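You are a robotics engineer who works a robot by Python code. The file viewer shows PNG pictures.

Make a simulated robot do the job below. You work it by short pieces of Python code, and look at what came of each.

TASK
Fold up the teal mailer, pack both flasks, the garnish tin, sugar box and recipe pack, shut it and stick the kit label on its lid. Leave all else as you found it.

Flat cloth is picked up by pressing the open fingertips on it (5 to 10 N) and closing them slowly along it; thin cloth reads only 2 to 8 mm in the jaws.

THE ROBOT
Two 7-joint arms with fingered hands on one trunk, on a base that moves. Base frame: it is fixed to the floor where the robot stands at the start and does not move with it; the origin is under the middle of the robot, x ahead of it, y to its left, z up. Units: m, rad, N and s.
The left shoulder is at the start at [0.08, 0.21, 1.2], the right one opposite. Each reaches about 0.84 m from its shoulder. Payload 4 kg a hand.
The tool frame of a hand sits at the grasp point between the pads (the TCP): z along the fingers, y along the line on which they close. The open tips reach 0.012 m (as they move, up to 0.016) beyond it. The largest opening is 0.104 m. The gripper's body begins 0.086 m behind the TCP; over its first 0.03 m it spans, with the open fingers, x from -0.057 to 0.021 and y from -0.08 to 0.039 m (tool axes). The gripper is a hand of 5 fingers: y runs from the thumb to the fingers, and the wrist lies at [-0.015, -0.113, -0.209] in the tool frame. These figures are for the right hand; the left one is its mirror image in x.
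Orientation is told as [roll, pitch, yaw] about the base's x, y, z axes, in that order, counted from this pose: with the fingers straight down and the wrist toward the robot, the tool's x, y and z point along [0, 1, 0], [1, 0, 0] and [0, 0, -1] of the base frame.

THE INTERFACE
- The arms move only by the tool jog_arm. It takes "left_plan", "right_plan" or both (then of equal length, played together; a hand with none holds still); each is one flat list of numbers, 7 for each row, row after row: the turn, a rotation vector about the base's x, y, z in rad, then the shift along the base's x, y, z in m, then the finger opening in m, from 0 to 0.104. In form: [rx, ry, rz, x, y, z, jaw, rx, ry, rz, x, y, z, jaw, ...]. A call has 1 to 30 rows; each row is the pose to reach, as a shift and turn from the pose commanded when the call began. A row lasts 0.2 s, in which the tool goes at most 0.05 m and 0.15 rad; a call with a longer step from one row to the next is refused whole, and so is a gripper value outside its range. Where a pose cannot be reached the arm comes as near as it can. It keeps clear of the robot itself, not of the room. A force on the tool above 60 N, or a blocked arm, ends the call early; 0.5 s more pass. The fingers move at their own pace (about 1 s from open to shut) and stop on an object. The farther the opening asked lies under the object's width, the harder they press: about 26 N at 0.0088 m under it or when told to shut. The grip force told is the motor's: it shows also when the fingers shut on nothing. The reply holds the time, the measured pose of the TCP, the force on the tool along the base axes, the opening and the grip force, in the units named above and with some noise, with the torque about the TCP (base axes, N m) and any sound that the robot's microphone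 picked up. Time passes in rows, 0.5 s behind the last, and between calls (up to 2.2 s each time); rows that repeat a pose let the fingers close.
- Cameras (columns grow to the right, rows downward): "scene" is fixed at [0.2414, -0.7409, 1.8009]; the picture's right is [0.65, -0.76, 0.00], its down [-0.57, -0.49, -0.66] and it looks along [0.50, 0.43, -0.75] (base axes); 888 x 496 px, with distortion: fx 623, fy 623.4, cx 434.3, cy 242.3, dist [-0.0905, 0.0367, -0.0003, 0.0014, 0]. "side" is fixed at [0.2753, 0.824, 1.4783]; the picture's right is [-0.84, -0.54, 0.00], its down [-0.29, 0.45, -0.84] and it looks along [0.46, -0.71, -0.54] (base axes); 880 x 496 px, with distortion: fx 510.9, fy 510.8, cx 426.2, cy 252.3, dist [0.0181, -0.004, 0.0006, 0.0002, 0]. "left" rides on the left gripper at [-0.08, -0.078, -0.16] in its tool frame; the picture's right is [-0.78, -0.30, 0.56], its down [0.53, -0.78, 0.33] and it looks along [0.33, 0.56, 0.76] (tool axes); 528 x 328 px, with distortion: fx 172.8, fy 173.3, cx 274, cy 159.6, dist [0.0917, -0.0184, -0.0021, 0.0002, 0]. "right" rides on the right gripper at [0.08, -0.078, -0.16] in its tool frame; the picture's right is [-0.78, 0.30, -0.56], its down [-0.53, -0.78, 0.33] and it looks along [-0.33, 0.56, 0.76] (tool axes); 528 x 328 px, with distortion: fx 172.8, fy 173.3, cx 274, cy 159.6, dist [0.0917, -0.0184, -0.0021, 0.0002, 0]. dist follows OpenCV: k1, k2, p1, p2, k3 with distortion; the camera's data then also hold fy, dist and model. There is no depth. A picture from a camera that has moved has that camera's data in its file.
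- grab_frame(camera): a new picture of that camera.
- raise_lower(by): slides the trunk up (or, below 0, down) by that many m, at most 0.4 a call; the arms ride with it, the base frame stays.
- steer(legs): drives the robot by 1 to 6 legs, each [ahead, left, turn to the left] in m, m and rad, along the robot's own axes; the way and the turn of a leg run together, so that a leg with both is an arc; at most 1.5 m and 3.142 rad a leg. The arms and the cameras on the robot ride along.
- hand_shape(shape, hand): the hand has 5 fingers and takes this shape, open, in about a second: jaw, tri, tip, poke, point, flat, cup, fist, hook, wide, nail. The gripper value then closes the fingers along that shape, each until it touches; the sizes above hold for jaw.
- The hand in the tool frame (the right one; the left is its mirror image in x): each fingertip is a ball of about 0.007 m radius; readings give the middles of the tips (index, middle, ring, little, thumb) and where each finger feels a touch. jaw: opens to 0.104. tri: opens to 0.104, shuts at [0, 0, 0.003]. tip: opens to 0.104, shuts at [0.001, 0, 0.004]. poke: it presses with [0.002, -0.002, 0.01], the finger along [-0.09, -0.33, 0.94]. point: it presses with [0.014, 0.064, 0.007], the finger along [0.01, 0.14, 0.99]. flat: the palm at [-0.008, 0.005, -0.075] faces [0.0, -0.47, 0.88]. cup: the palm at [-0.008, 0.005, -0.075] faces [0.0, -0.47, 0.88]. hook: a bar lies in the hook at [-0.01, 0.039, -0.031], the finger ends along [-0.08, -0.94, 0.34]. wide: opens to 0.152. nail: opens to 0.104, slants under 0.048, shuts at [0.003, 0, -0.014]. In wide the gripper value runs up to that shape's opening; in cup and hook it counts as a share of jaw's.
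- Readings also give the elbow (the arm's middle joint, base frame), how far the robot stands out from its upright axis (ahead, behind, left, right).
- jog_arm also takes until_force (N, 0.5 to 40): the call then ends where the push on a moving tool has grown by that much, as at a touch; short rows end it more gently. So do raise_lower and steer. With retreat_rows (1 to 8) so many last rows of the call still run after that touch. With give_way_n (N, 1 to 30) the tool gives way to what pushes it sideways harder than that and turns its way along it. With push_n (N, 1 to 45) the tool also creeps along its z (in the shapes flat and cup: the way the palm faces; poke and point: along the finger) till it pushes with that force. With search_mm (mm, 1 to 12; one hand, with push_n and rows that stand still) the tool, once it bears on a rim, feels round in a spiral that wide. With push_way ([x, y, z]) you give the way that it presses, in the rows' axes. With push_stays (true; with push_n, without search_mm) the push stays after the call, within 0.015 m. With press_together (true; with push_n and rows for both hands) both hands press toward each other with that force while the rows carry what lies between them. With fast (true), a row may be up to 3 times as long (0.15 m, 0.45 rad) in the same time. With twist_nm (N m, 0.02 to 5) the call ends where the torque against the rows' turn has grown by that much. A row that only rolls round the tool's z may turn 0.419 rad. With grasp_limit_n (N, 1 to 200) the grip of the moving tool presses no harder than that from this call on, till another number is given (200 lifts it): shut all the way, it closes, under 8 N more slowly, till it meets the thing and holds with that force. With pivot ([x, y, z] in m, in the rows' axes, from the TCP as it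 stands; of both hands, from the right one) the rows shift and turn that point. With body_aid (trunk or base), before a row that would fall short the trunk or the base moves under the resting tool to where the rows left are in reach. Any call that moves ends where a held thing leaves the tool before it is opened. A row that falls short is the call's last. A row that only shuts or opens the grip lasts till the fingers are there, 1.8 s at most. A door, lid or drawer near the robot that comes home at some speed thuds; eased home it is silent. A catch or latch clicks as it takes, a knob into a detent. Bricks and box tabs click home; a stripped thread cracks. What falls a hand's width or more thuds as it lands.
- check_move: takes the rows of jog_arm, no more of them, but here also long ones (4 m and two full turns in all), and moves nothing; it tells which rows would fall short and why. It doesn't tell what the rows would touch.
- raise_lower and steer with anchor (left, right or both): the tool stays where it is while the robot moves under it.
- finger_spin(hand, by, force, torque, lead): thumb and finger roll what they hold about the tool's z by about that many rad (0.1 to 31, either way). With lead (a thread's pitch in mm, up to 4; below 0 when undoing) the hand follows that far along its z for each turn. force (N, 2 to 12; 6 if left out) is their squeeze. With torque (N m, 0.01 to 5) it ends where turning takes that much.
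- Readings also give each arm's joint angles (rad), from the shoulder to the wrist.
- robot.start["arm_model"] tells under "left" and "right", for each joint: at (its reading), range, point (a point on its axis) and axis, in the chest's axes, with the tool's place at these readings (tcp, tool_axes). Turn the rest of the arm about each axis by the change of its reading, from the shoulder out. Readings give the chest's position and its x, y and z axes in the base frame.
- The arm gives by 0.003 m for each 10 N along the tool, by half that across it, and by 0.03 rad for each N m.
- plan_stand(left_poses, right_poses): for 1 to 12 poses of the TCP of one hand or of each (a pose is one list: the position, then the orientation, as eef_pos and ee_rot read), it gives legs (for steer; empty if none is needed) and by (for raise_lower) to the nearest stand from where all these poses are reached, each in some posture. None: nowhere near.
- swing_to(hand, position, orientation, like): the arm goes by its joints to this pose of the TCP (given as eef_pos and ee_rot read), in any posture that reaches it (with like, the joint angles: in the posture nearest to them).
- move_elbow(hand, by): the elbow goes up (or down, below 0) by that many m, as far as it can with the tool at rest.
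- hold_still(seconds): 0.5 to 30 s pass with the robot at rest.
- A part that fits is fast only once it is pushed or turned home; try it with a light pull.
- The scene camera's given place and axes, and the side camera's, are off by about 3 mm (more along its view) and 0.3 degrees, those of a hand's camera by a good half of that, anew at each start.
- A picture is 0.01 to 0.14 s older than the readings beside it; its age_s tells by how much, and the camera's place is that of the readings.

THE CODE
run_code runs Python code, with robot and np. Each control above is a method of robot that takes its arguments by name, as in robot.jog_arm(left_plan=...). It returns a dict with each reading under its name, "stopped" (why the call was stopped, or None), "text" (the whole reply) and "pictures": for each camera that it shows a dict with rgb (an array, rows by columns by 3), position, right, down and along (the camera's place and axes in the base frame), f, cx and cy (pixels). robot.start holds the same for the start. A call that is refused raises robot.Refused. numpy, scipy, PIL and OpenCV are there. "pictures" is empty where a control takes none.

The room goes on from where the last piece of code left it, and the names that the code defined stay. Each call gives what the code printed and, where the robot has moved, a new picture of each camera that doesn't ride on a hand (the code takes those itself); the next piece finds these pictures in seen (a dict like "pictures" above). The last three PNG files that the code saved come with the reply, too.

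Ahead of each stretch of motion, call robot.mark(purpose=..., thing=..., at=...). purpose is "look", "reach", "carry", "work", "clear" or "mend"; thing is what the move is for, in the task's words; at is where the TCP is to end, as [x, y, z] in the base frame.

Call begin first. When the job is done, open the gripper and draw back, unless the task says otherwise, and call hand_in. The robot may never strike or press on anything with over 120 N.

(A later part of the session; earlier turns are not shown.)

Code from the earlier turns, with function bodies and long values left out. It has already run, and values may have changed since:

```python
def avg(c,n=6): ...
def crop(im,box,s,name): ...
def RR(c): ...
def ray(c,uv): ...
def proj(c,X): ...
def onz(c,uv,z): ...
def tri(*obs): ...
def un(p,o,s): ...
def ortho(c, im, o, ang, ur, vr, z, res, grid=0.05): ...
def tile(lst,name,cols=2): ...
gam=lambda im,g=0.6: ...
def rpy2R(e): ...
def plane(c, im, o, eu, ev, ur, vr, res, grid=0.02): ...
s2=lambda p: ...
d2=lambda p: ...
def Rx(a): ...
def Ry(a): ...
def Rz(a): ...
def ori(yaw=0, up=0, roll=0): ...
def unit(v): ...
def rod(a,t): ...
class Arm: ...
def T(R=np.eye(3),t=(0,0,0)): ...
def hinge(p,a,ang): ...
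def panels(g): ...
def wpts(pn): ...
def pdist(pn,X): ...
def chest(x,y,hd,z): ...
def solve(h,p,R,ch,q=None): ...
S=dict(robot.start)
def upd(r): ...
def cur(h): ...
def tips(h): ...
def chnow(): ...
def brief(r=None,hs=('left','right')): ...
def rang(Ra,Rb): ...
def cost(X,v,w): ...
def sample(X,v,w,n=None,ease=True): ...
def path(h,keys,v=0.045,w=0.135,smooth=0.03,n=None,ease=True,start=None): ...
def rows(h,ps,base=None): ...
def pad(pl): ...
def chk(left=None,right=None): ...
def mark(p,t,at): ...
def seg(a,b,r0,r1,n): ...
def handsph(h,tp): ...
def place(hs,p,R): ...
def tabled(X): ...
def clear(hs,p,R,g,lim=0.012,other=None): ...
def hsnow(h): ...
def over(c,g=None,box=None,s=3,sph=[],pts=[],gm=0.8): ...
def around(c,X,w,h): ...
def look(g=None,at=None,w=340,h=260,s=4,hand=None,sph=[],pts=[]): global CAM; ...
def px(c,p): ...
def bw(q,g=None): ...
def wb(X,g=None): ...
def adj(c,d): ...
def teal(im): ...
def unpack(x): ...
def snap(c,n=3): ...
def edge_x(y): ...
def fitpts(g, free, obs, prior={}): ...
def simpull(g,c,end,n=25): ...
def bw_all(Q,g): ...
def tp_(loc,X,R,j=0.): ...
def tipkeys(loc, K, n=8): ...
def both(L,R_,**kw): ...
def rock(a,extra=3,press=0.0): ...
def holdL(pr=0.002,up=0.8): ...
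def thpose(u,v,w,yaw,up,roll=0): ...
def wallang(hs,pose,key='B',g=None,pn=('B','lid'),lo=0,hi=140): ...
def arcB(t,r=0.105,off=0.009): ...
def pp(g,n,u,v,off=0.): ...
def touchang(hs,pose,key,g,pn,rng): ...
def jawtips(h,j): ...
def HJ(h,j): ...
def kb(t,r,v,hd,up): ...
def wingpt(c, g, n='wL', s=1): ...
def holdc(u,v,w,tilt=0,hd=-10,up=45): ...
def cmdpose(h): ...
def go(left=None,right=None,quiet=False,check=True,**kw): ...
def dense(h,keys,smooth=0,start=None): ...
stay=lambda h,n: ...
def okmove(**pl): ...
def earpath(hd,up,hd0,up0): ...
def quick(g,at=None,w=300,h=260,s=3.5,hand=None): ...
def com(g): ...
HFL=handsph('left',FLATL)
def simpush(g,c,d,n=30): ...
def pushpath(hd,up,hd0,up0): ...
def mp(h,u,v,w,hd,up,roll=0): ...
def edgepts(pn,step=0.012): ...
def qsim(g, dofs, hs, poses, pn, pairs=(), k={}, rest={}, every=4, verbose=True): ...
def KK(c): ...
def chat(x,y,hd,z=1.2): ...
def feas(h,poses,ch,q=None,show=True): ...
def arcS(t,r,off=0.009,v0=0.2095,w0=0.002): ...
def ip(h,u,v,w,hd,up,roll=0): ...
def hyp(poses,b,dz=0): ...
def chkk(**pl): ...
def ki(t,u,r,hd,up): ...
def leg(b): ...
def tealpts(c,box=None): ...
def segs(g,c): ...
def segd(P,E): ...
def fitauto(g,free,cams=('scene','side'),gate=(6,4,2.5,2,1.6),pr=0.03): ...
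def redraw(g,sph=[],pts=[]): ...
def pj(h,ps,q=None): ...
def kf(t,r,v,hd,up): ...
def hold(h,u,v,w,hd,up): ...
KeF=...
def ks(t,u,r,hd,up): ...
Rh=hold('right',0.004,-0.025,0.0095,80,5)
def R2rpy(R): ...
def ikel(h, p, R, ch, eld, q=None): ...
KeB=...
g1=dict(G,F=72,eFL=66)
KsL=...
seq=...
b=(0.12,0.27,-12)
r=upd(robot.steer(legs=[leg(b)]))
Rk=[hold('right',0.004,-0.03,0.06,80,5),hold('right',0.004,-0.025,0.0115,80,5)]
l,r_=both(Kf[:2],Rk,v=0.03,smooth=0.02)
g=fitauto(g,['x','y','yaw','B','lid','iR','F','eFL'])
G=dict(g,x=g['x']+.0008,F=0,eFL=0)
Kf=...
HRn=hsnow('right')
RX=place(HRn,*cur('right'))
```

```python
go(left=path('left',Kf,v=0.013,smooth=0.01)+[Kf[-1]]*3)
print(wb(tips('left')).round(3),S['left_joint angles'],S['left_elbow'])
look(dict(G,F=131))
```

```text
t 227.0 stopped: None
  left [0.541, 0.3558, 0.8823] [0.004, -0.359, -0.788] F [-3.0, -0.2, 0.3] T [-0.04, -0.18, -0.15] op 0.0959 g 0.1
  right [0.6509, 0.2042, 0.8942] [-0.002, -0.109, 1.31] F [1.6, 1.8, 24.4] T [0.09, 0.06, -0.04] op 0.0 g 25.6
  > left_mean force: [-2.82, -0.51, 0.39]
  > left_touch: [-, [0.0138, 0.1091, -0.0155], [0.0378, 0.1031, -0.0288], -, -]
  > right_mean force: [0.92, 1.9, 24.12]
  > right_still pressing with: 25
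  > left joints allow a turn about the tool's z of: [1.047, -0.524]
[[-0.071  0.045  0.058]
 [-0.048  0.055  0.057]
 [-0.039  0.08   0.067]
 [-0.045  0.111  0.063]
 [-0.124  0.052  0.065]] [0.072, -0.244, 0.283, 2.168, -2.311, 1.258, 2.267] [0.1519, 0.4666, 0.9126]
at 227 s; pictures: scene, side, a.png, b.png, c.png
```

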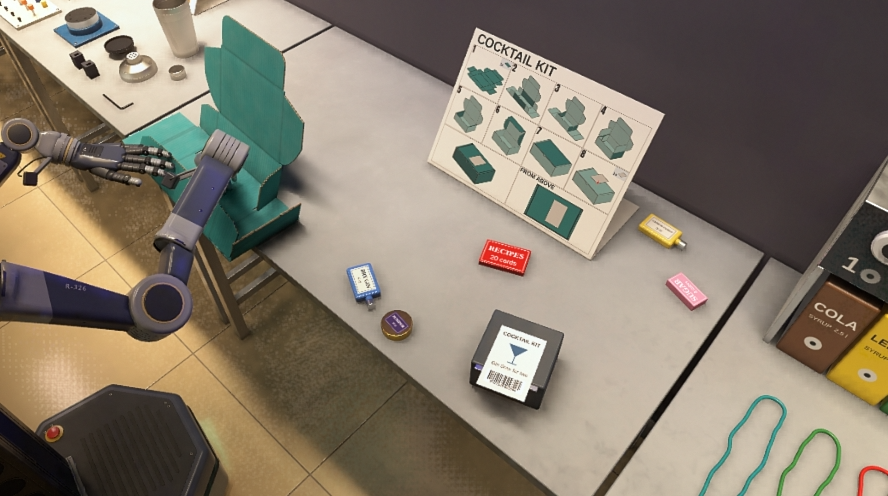

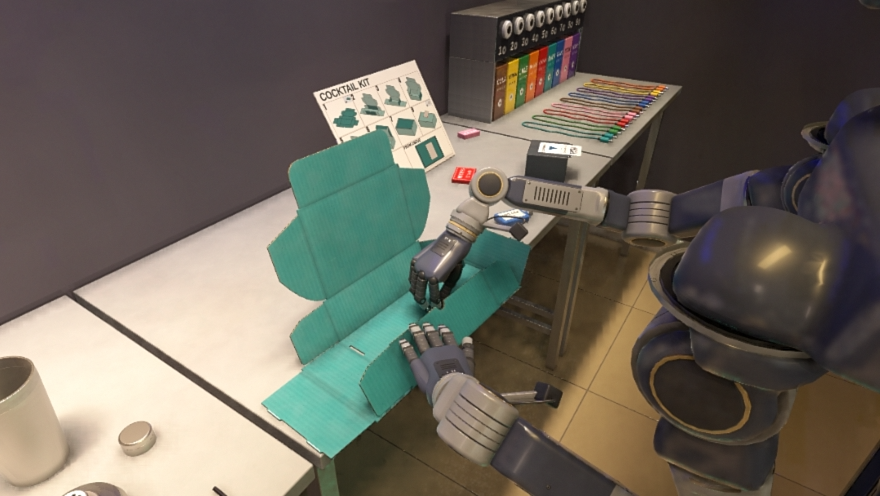

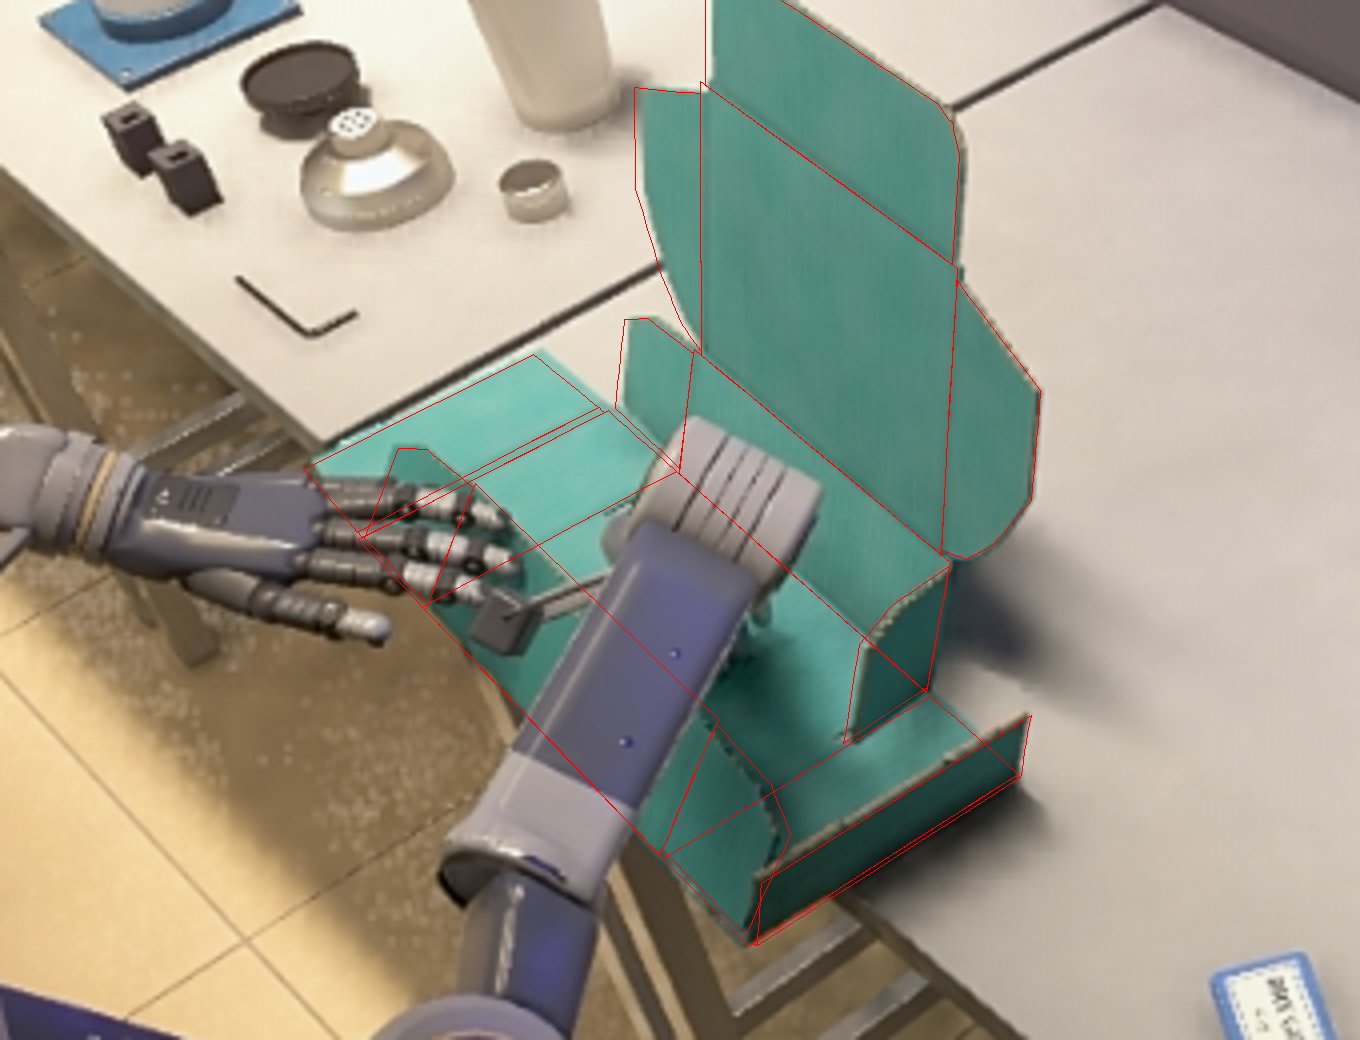

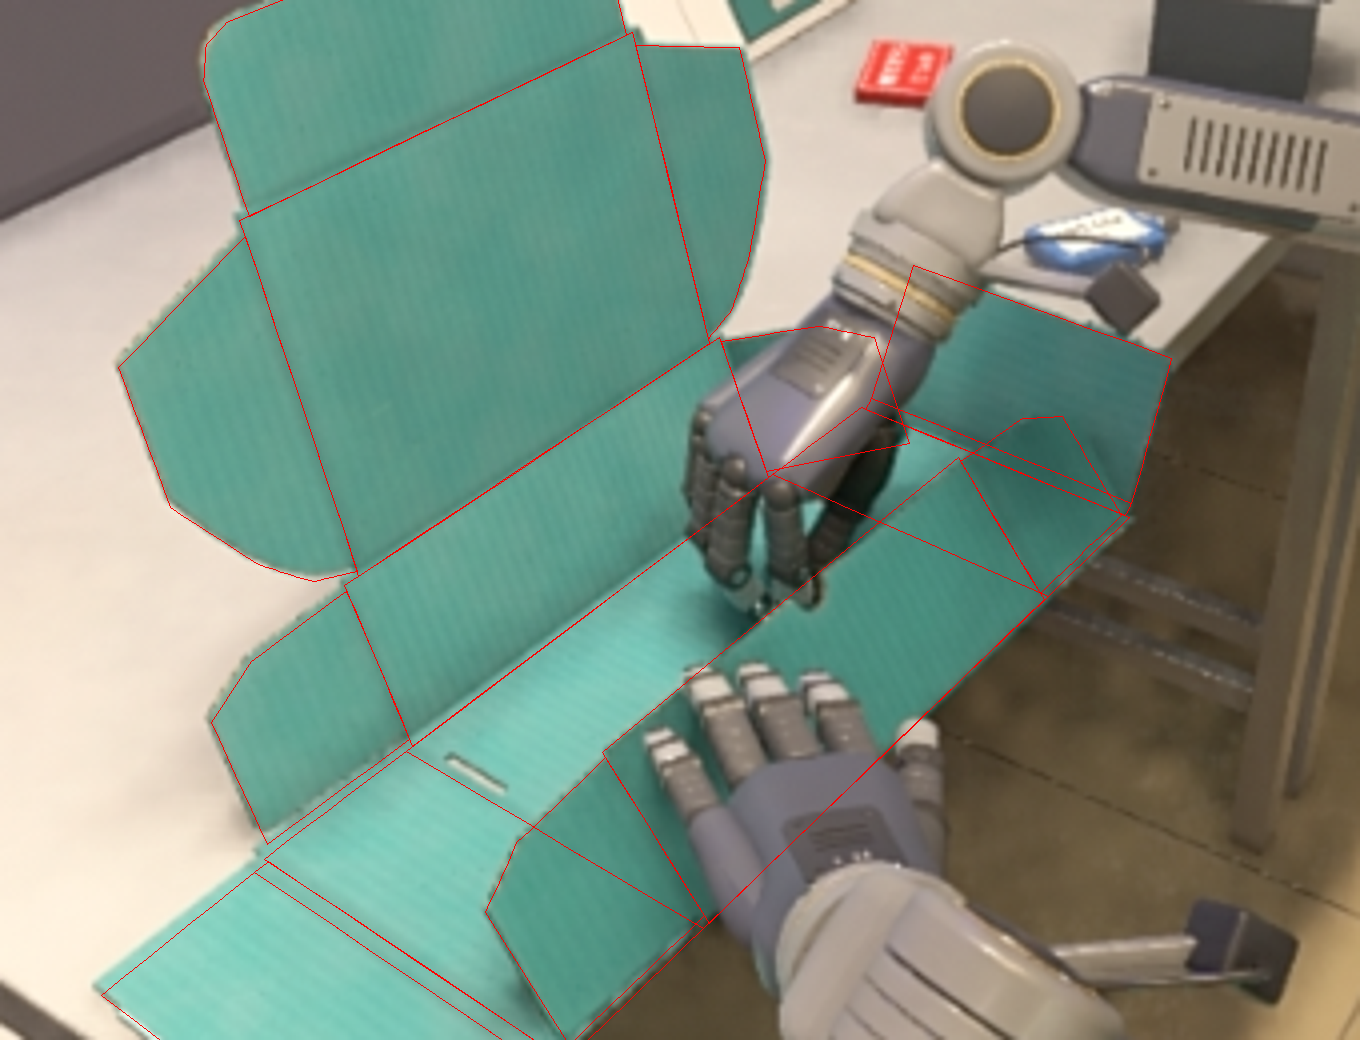

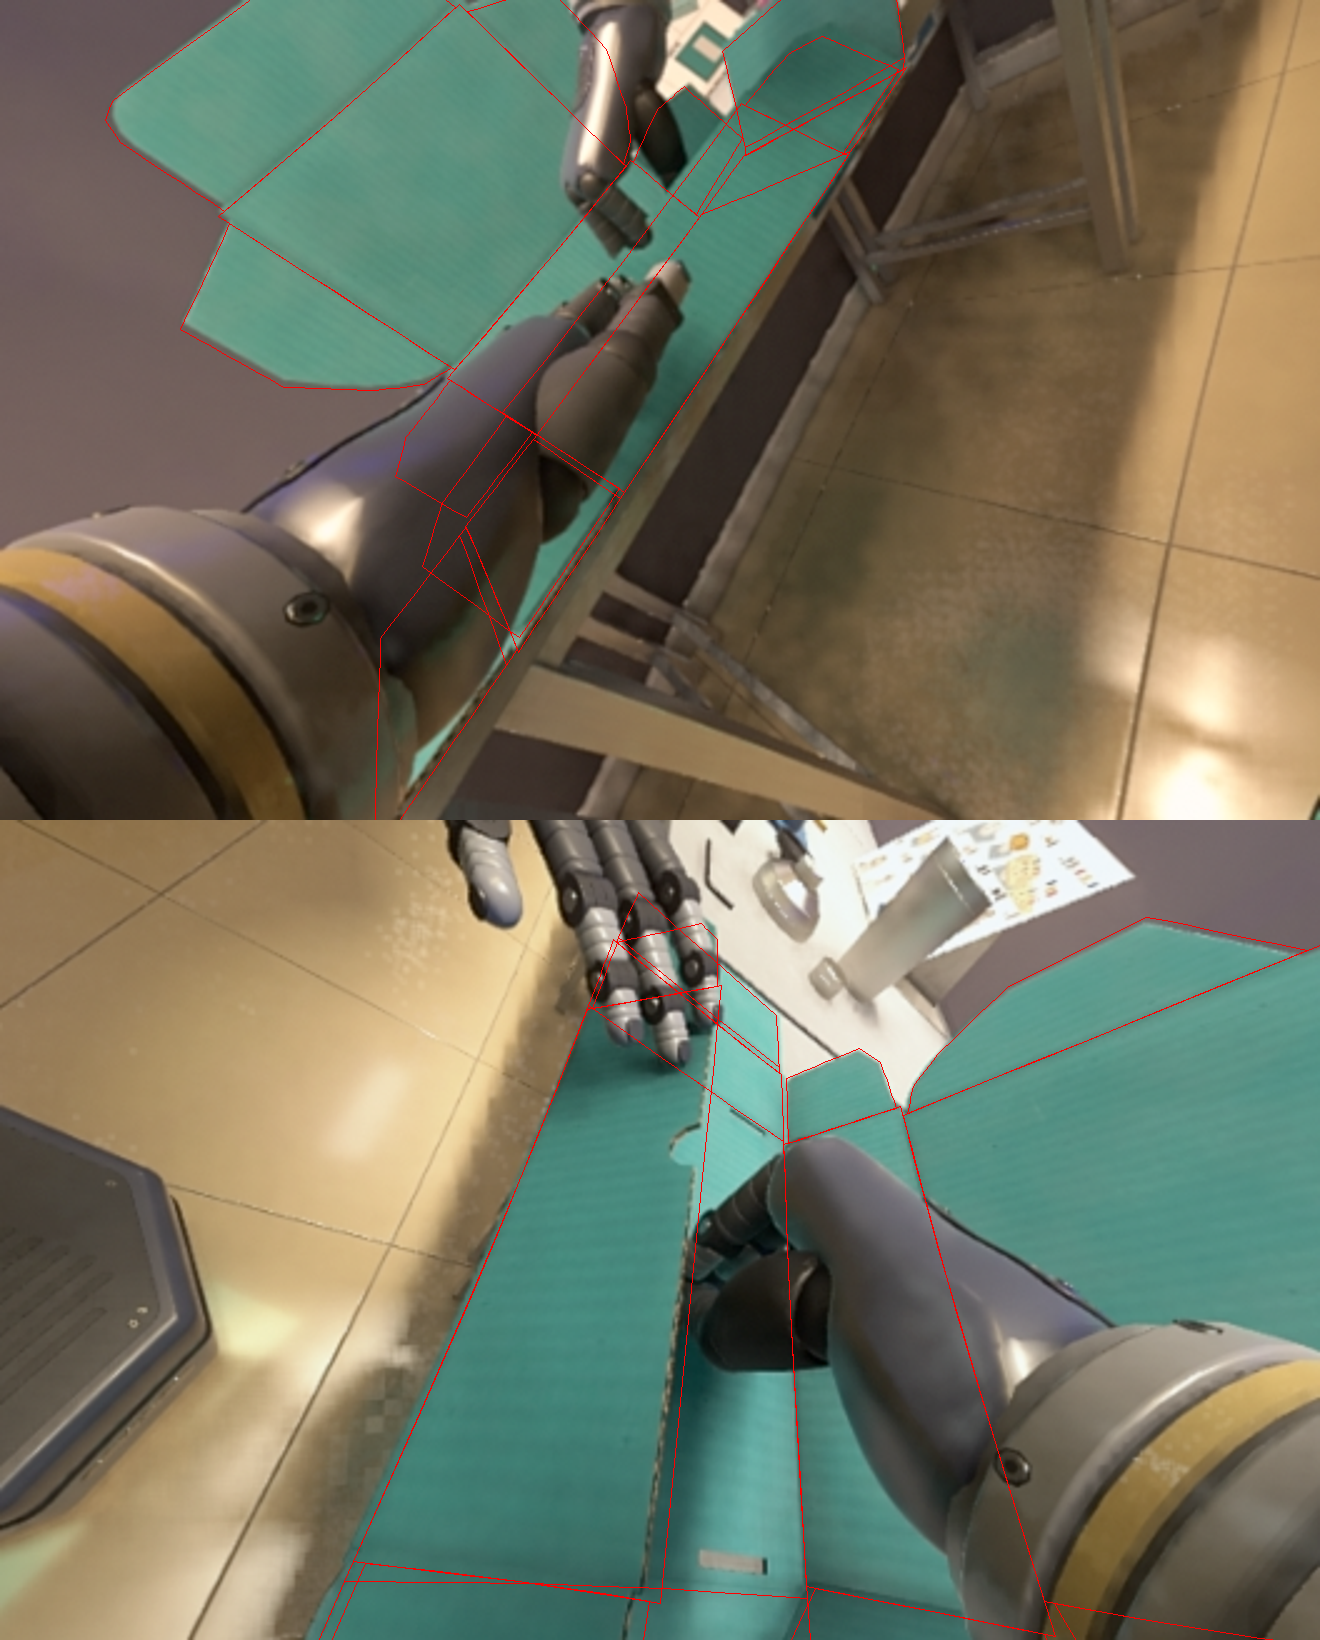

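```python
g=fitauto(dict(G,F=129),['x','y','yaw','F']);G.update(x=g['x']+.0008,y=g['y'],yaw=g['yaw'],F=68);Y=G['yaw']
Krel=[kf(100,.058,.06,-41,23),kf(70,.054,.08,-43,24),mp('left',-0.13,0.13,0.04,-47,24)]
KeF=[mp('left',-0.128,0.176,0.033,-50,24),mp('left',-0.08,0.175,0.032,-55,24),mp('left',-0.04,0.158,0.037,-60,24),mp('left',-0.014,0.125,0.044,-65,24),mp('left',-0.008,0.080,0.048,-68,24)]
for F_ in (62,74): g2=qsim(dict(G,F=F_),['F','eFL'],HFL,path('left',KeF[1:],v=0.003,ease=False,smooth=0.01,start=KeF[0]),['F','eFL'],every=12,k={'eFL':.02})
RX=place(hsnow('right'),*cur('right'));print([clear(HFL,k[0],k[1],None,0.03,other=RX) for k in KeF])
P=path('left',Krel+KeF,v=0.018,smooth=0.012,start=cmdpose('left')+(.104,));print(okmove(left=P))
mark('work','teal mailer',KeF[-1][0])
go(left=P+[P[-1]]*2);print(S['left_joint angles'],S['left_elbow'])
look(dict(G,F=64,eFL=130))
```

```text
{'x': 0.6574, 'y': 0.2386, 'yaw': -5.8, 'F': 126.8} inliers {'scene': (411, 694), 'side': (536, 751)}
0 {'F': 62, 'eFL': 0} 
12 {'F': 64, 'eFL': 18} eFL-ringT:0.1
24 {'F': 65, 'eFL': 45} eFL-midT:0.3
36 {'F': 63, 'eFL': 73} eFL-midT:0.4
48 {'F': 61, 'eFL': 101} eFL-idxT:0.6
60 {'F': 59, 'eFL': 126} eFL-idxT:0.6
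62 {'F': 58, 'eFL': 129} eFL-idxT:0.6
0 {'F': 74, 'eFL': 0} 
12 {'F': 76, 'eFL': 13} eFL-ringT:0.1
24 {'F': 78, 'eFL': 39} eFL-midT:0.3
36 {'F': 76, 'eFL': 72} eFL-midT:0.4
48 {'F': 72, 'eFL': 102} eFL-idxT:0.7
60 {'F': 68, 'eFL': 128} eFL-idxT:0.7
62 {'F': 63, 'eFL': 130} eFL-thT:1.1
['', '', '', '', '']
(True, 'every row is in reach')
t 232.9 stopped: None
  left [0.6214, 0.4004, 0.8667] [-0.006, -0.418, -1.28] F [0.5, 1.2, 0.2] T [-0.1, 0.04, -0.02] op 0.0959 g 0.0
  right [0.6508, 0.2044, 0.8941] [0.0, -0.106, 1.311] F [-1.2, 0.7, 26.0] T [0.11, 0.12, -0.02] op 0.0 g 25.8
  > left_mean force: [0.59, 1.03, 0.5]
  > left_touch: [-, -, -, -, [-0.0479, 0.0578, -0.0387]]
  > right_mean force: [-1.51, 1.35, 25.81]
  > right_still pressing with: 25
  > left joints allow a turn about the tool's z of: [6.283, -1.047]
[0.185, 0.377, 0.517, 1.508, -2.218, 1.89, 1.709] [0.336, 0.4436, 0.9131]
at 236 s; pictures: scene, side, a.png, b.png, c.png
```

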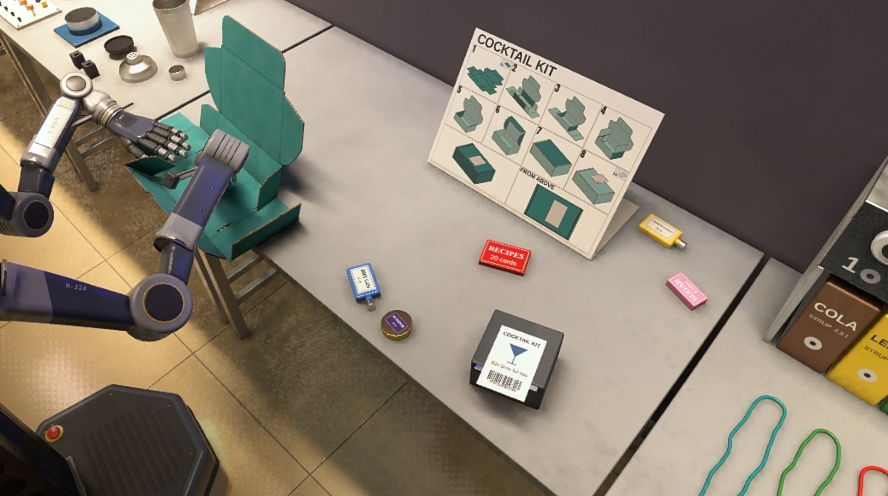

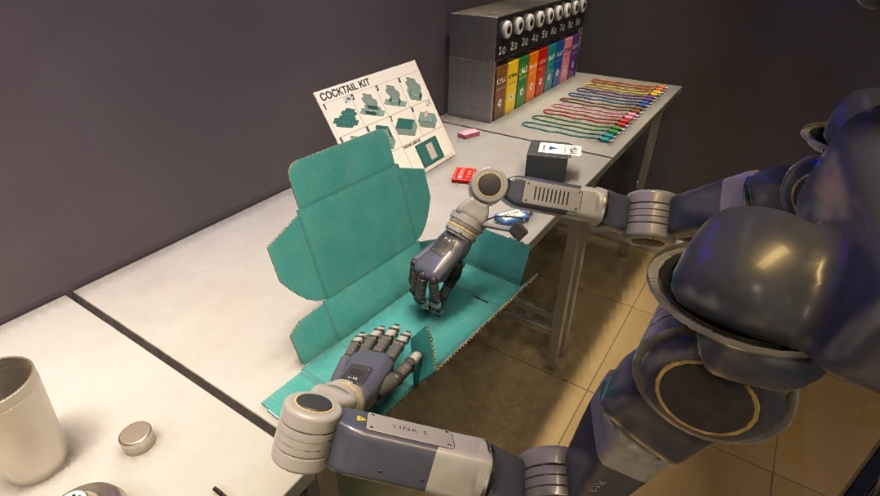

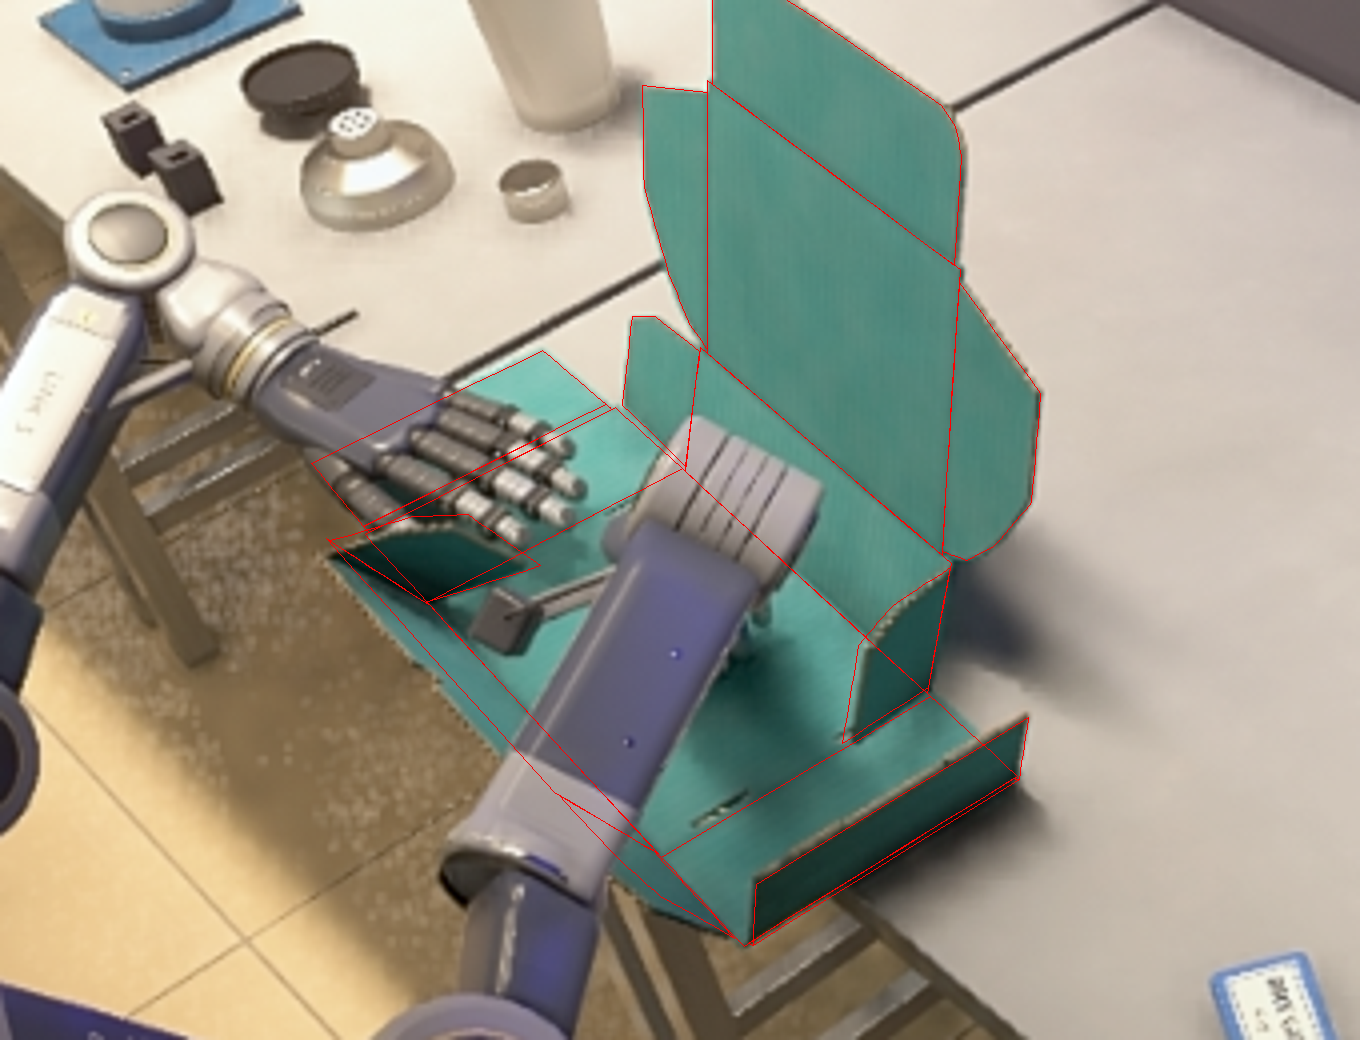

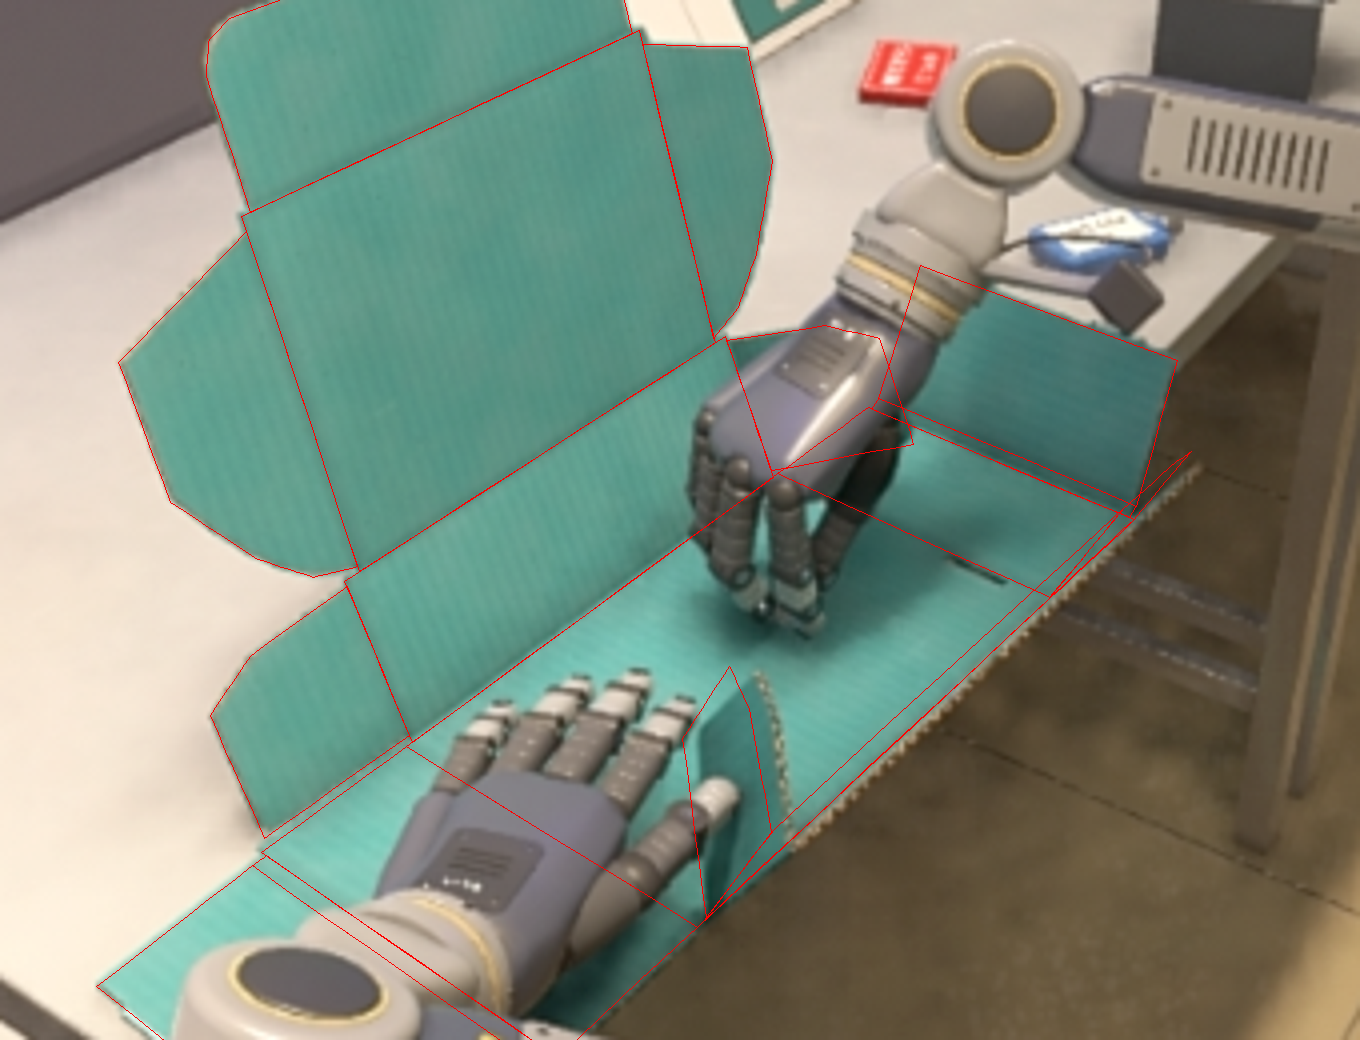

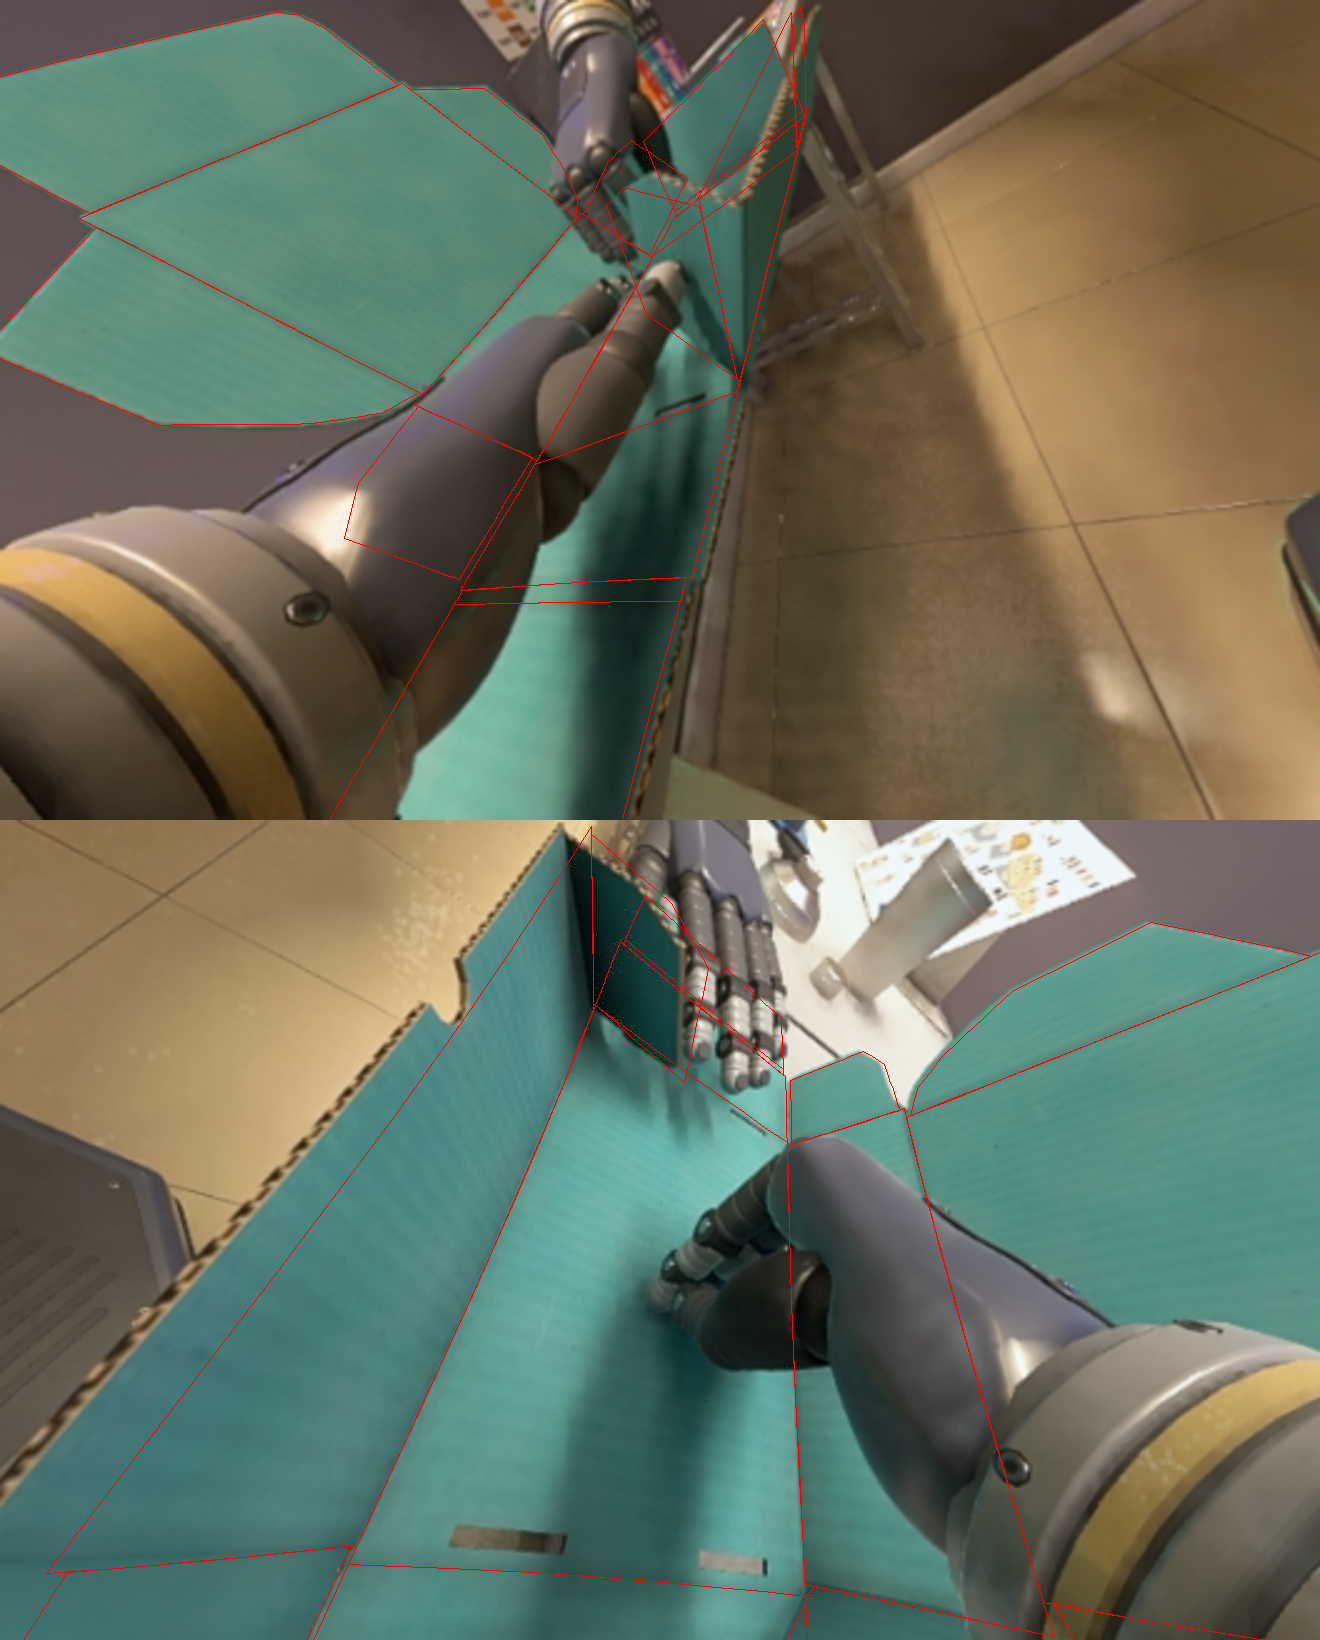

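```python
G.update(F=62,eFL=66)
Kgo=[mp('left',-0.004,0.15,0.048,-68,22),mp('left',0.03,0.232,0.042,-68,14),mp('left',0.10,0.228,0.034,-68,6)]
KeB=[mp('left',0.14,0.222,0.03,-68,4),mp('left',0.143,0.166,0.026,-69,4),mp('left',0.09,0.158,0.028,-72,7),mp('left',0.05,0.143,0.036,-76,11),mp('left',0.03,0.118,0.044,-80,15),mp('left',0.022,0.076,0.047,-80,16)]
for k in path('left',Kgo+KeB[:2],v=0.015,smooth=0.012):
    c=clear(HFL,k[0],k[1],dict(G,eFL=120),0.01)
    if c:print(c)
g2=qsim(G,['B','eBL','eFL'],HFL,path('left',KeB[1:],v=0.003,ease=False,smooth=0.01,start=KeB[0]),['B','eBL','wL','eFL'],every=8,k={'eBL':.02,'eFL':.02})
print([clear(HFL,k[0],k[1],None,0.03,other=RX) for k in KeB])
P=path('left',Kgo+KeB[:1],v=0.035,smooth=0.015)+path('left',KeB[1:],v=0.016,smooth=0.012,start=KeB[0]);print(okmove(left=P),len(P))
```

```text
eFL-idxT:-8
eFL-idxT:4
eBL-idxD:7
eBL-idxD:0
eBL-idxD:-6
eBL-idxP:-8
0 {'B': 67, 'eBL': -1, 'eFL': 66} 
8 {'B': 67, 'eBL': -1, 'eFL': 66} 
16 {'B': 68, 'eBL': 5, 'eFL': 66} eBL-idxP:0.1
24 {'B': 70, 'eBL': 21, 'eFL': 66} eBL-idxP:0.1
32 {'B': 72, 'eBL': 45, 'eFL': 66} eBL-idxT:0.5
40 {'B': 69, 'eBL': 71, 'eFL': 66} eBL-idxT:0.5
48 {'B': 67, 'eBL': 89, 'eFL': 66} eBL-midT:0.6
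56 {'B': 66, 'eBL': 107, 'eFL': 71} eBL-midT:0.6 eFL-thT:0.0
64 {'B': 64, 'eBL': 122, 'eFL': 88} eBL-midT:0.6 eFL-thT:0.1
69 {'B': 62, 'eBL': 129, 'eFL': 101} eBL-ringT:0.7 eFL-thT:0.2
['table-midT:25', 'table-midT:21', 'table-midT:23', '', '', '']
(True, 'every row is in reach') 23
at 238 s; pictures: scene, side
```

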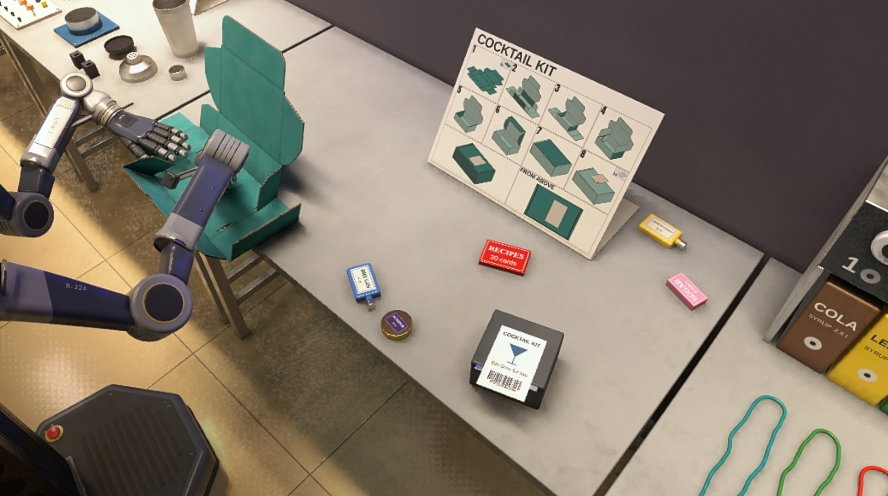

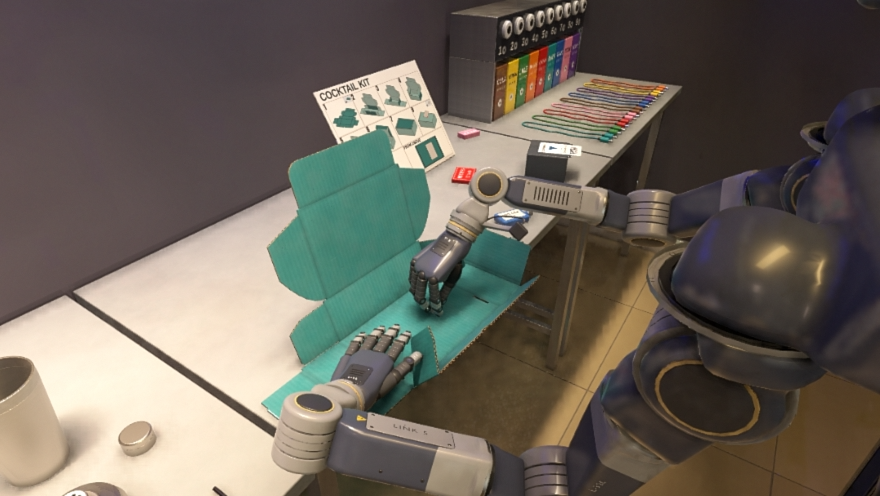

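```python
mark('work','teal mailer',KeB[-1][0])
go(left=P+[P[-1]]*2);print(S['left_joint angles'],S['left_elbow'])
look(dict(G,B=63,eBL=130,eFL=100))
```

```text
t 243.3 stopped: None
  left [0.6714, 0.4058, 0.8804] [0.009, -0.279, -1.501] F [0.4, 0.7, 0.3] T [-0.05, 0.03, -0.02] op 0.0 g 0.0
  right [0.6508, 0.2044, 0.894] [0.0, -0.106, 1.311] F [-1.3, 1.1, 25.6] T [0.1, 0.12, -0.04] op 0.0 g 25.3
  > left_mean force: [0.04, 0.77, 0.16]
  > left_touch: [-, -, [0.0377, 0.1053, -0.0233], -, -]
  > right_mean force: [-1.46, 1.01, 26.18]
  > right_still pressing with: 25
  > left joints allow a turn about the tool's z of: [5.236, -1.396]
[0.515, 0.637, -0.058, 1.22, -2.14, 1.873, 1.693] [0.3963, 0.506, 0.9464]
at 246 s; pictures: scene, side, a.png, b.png, c.png
```

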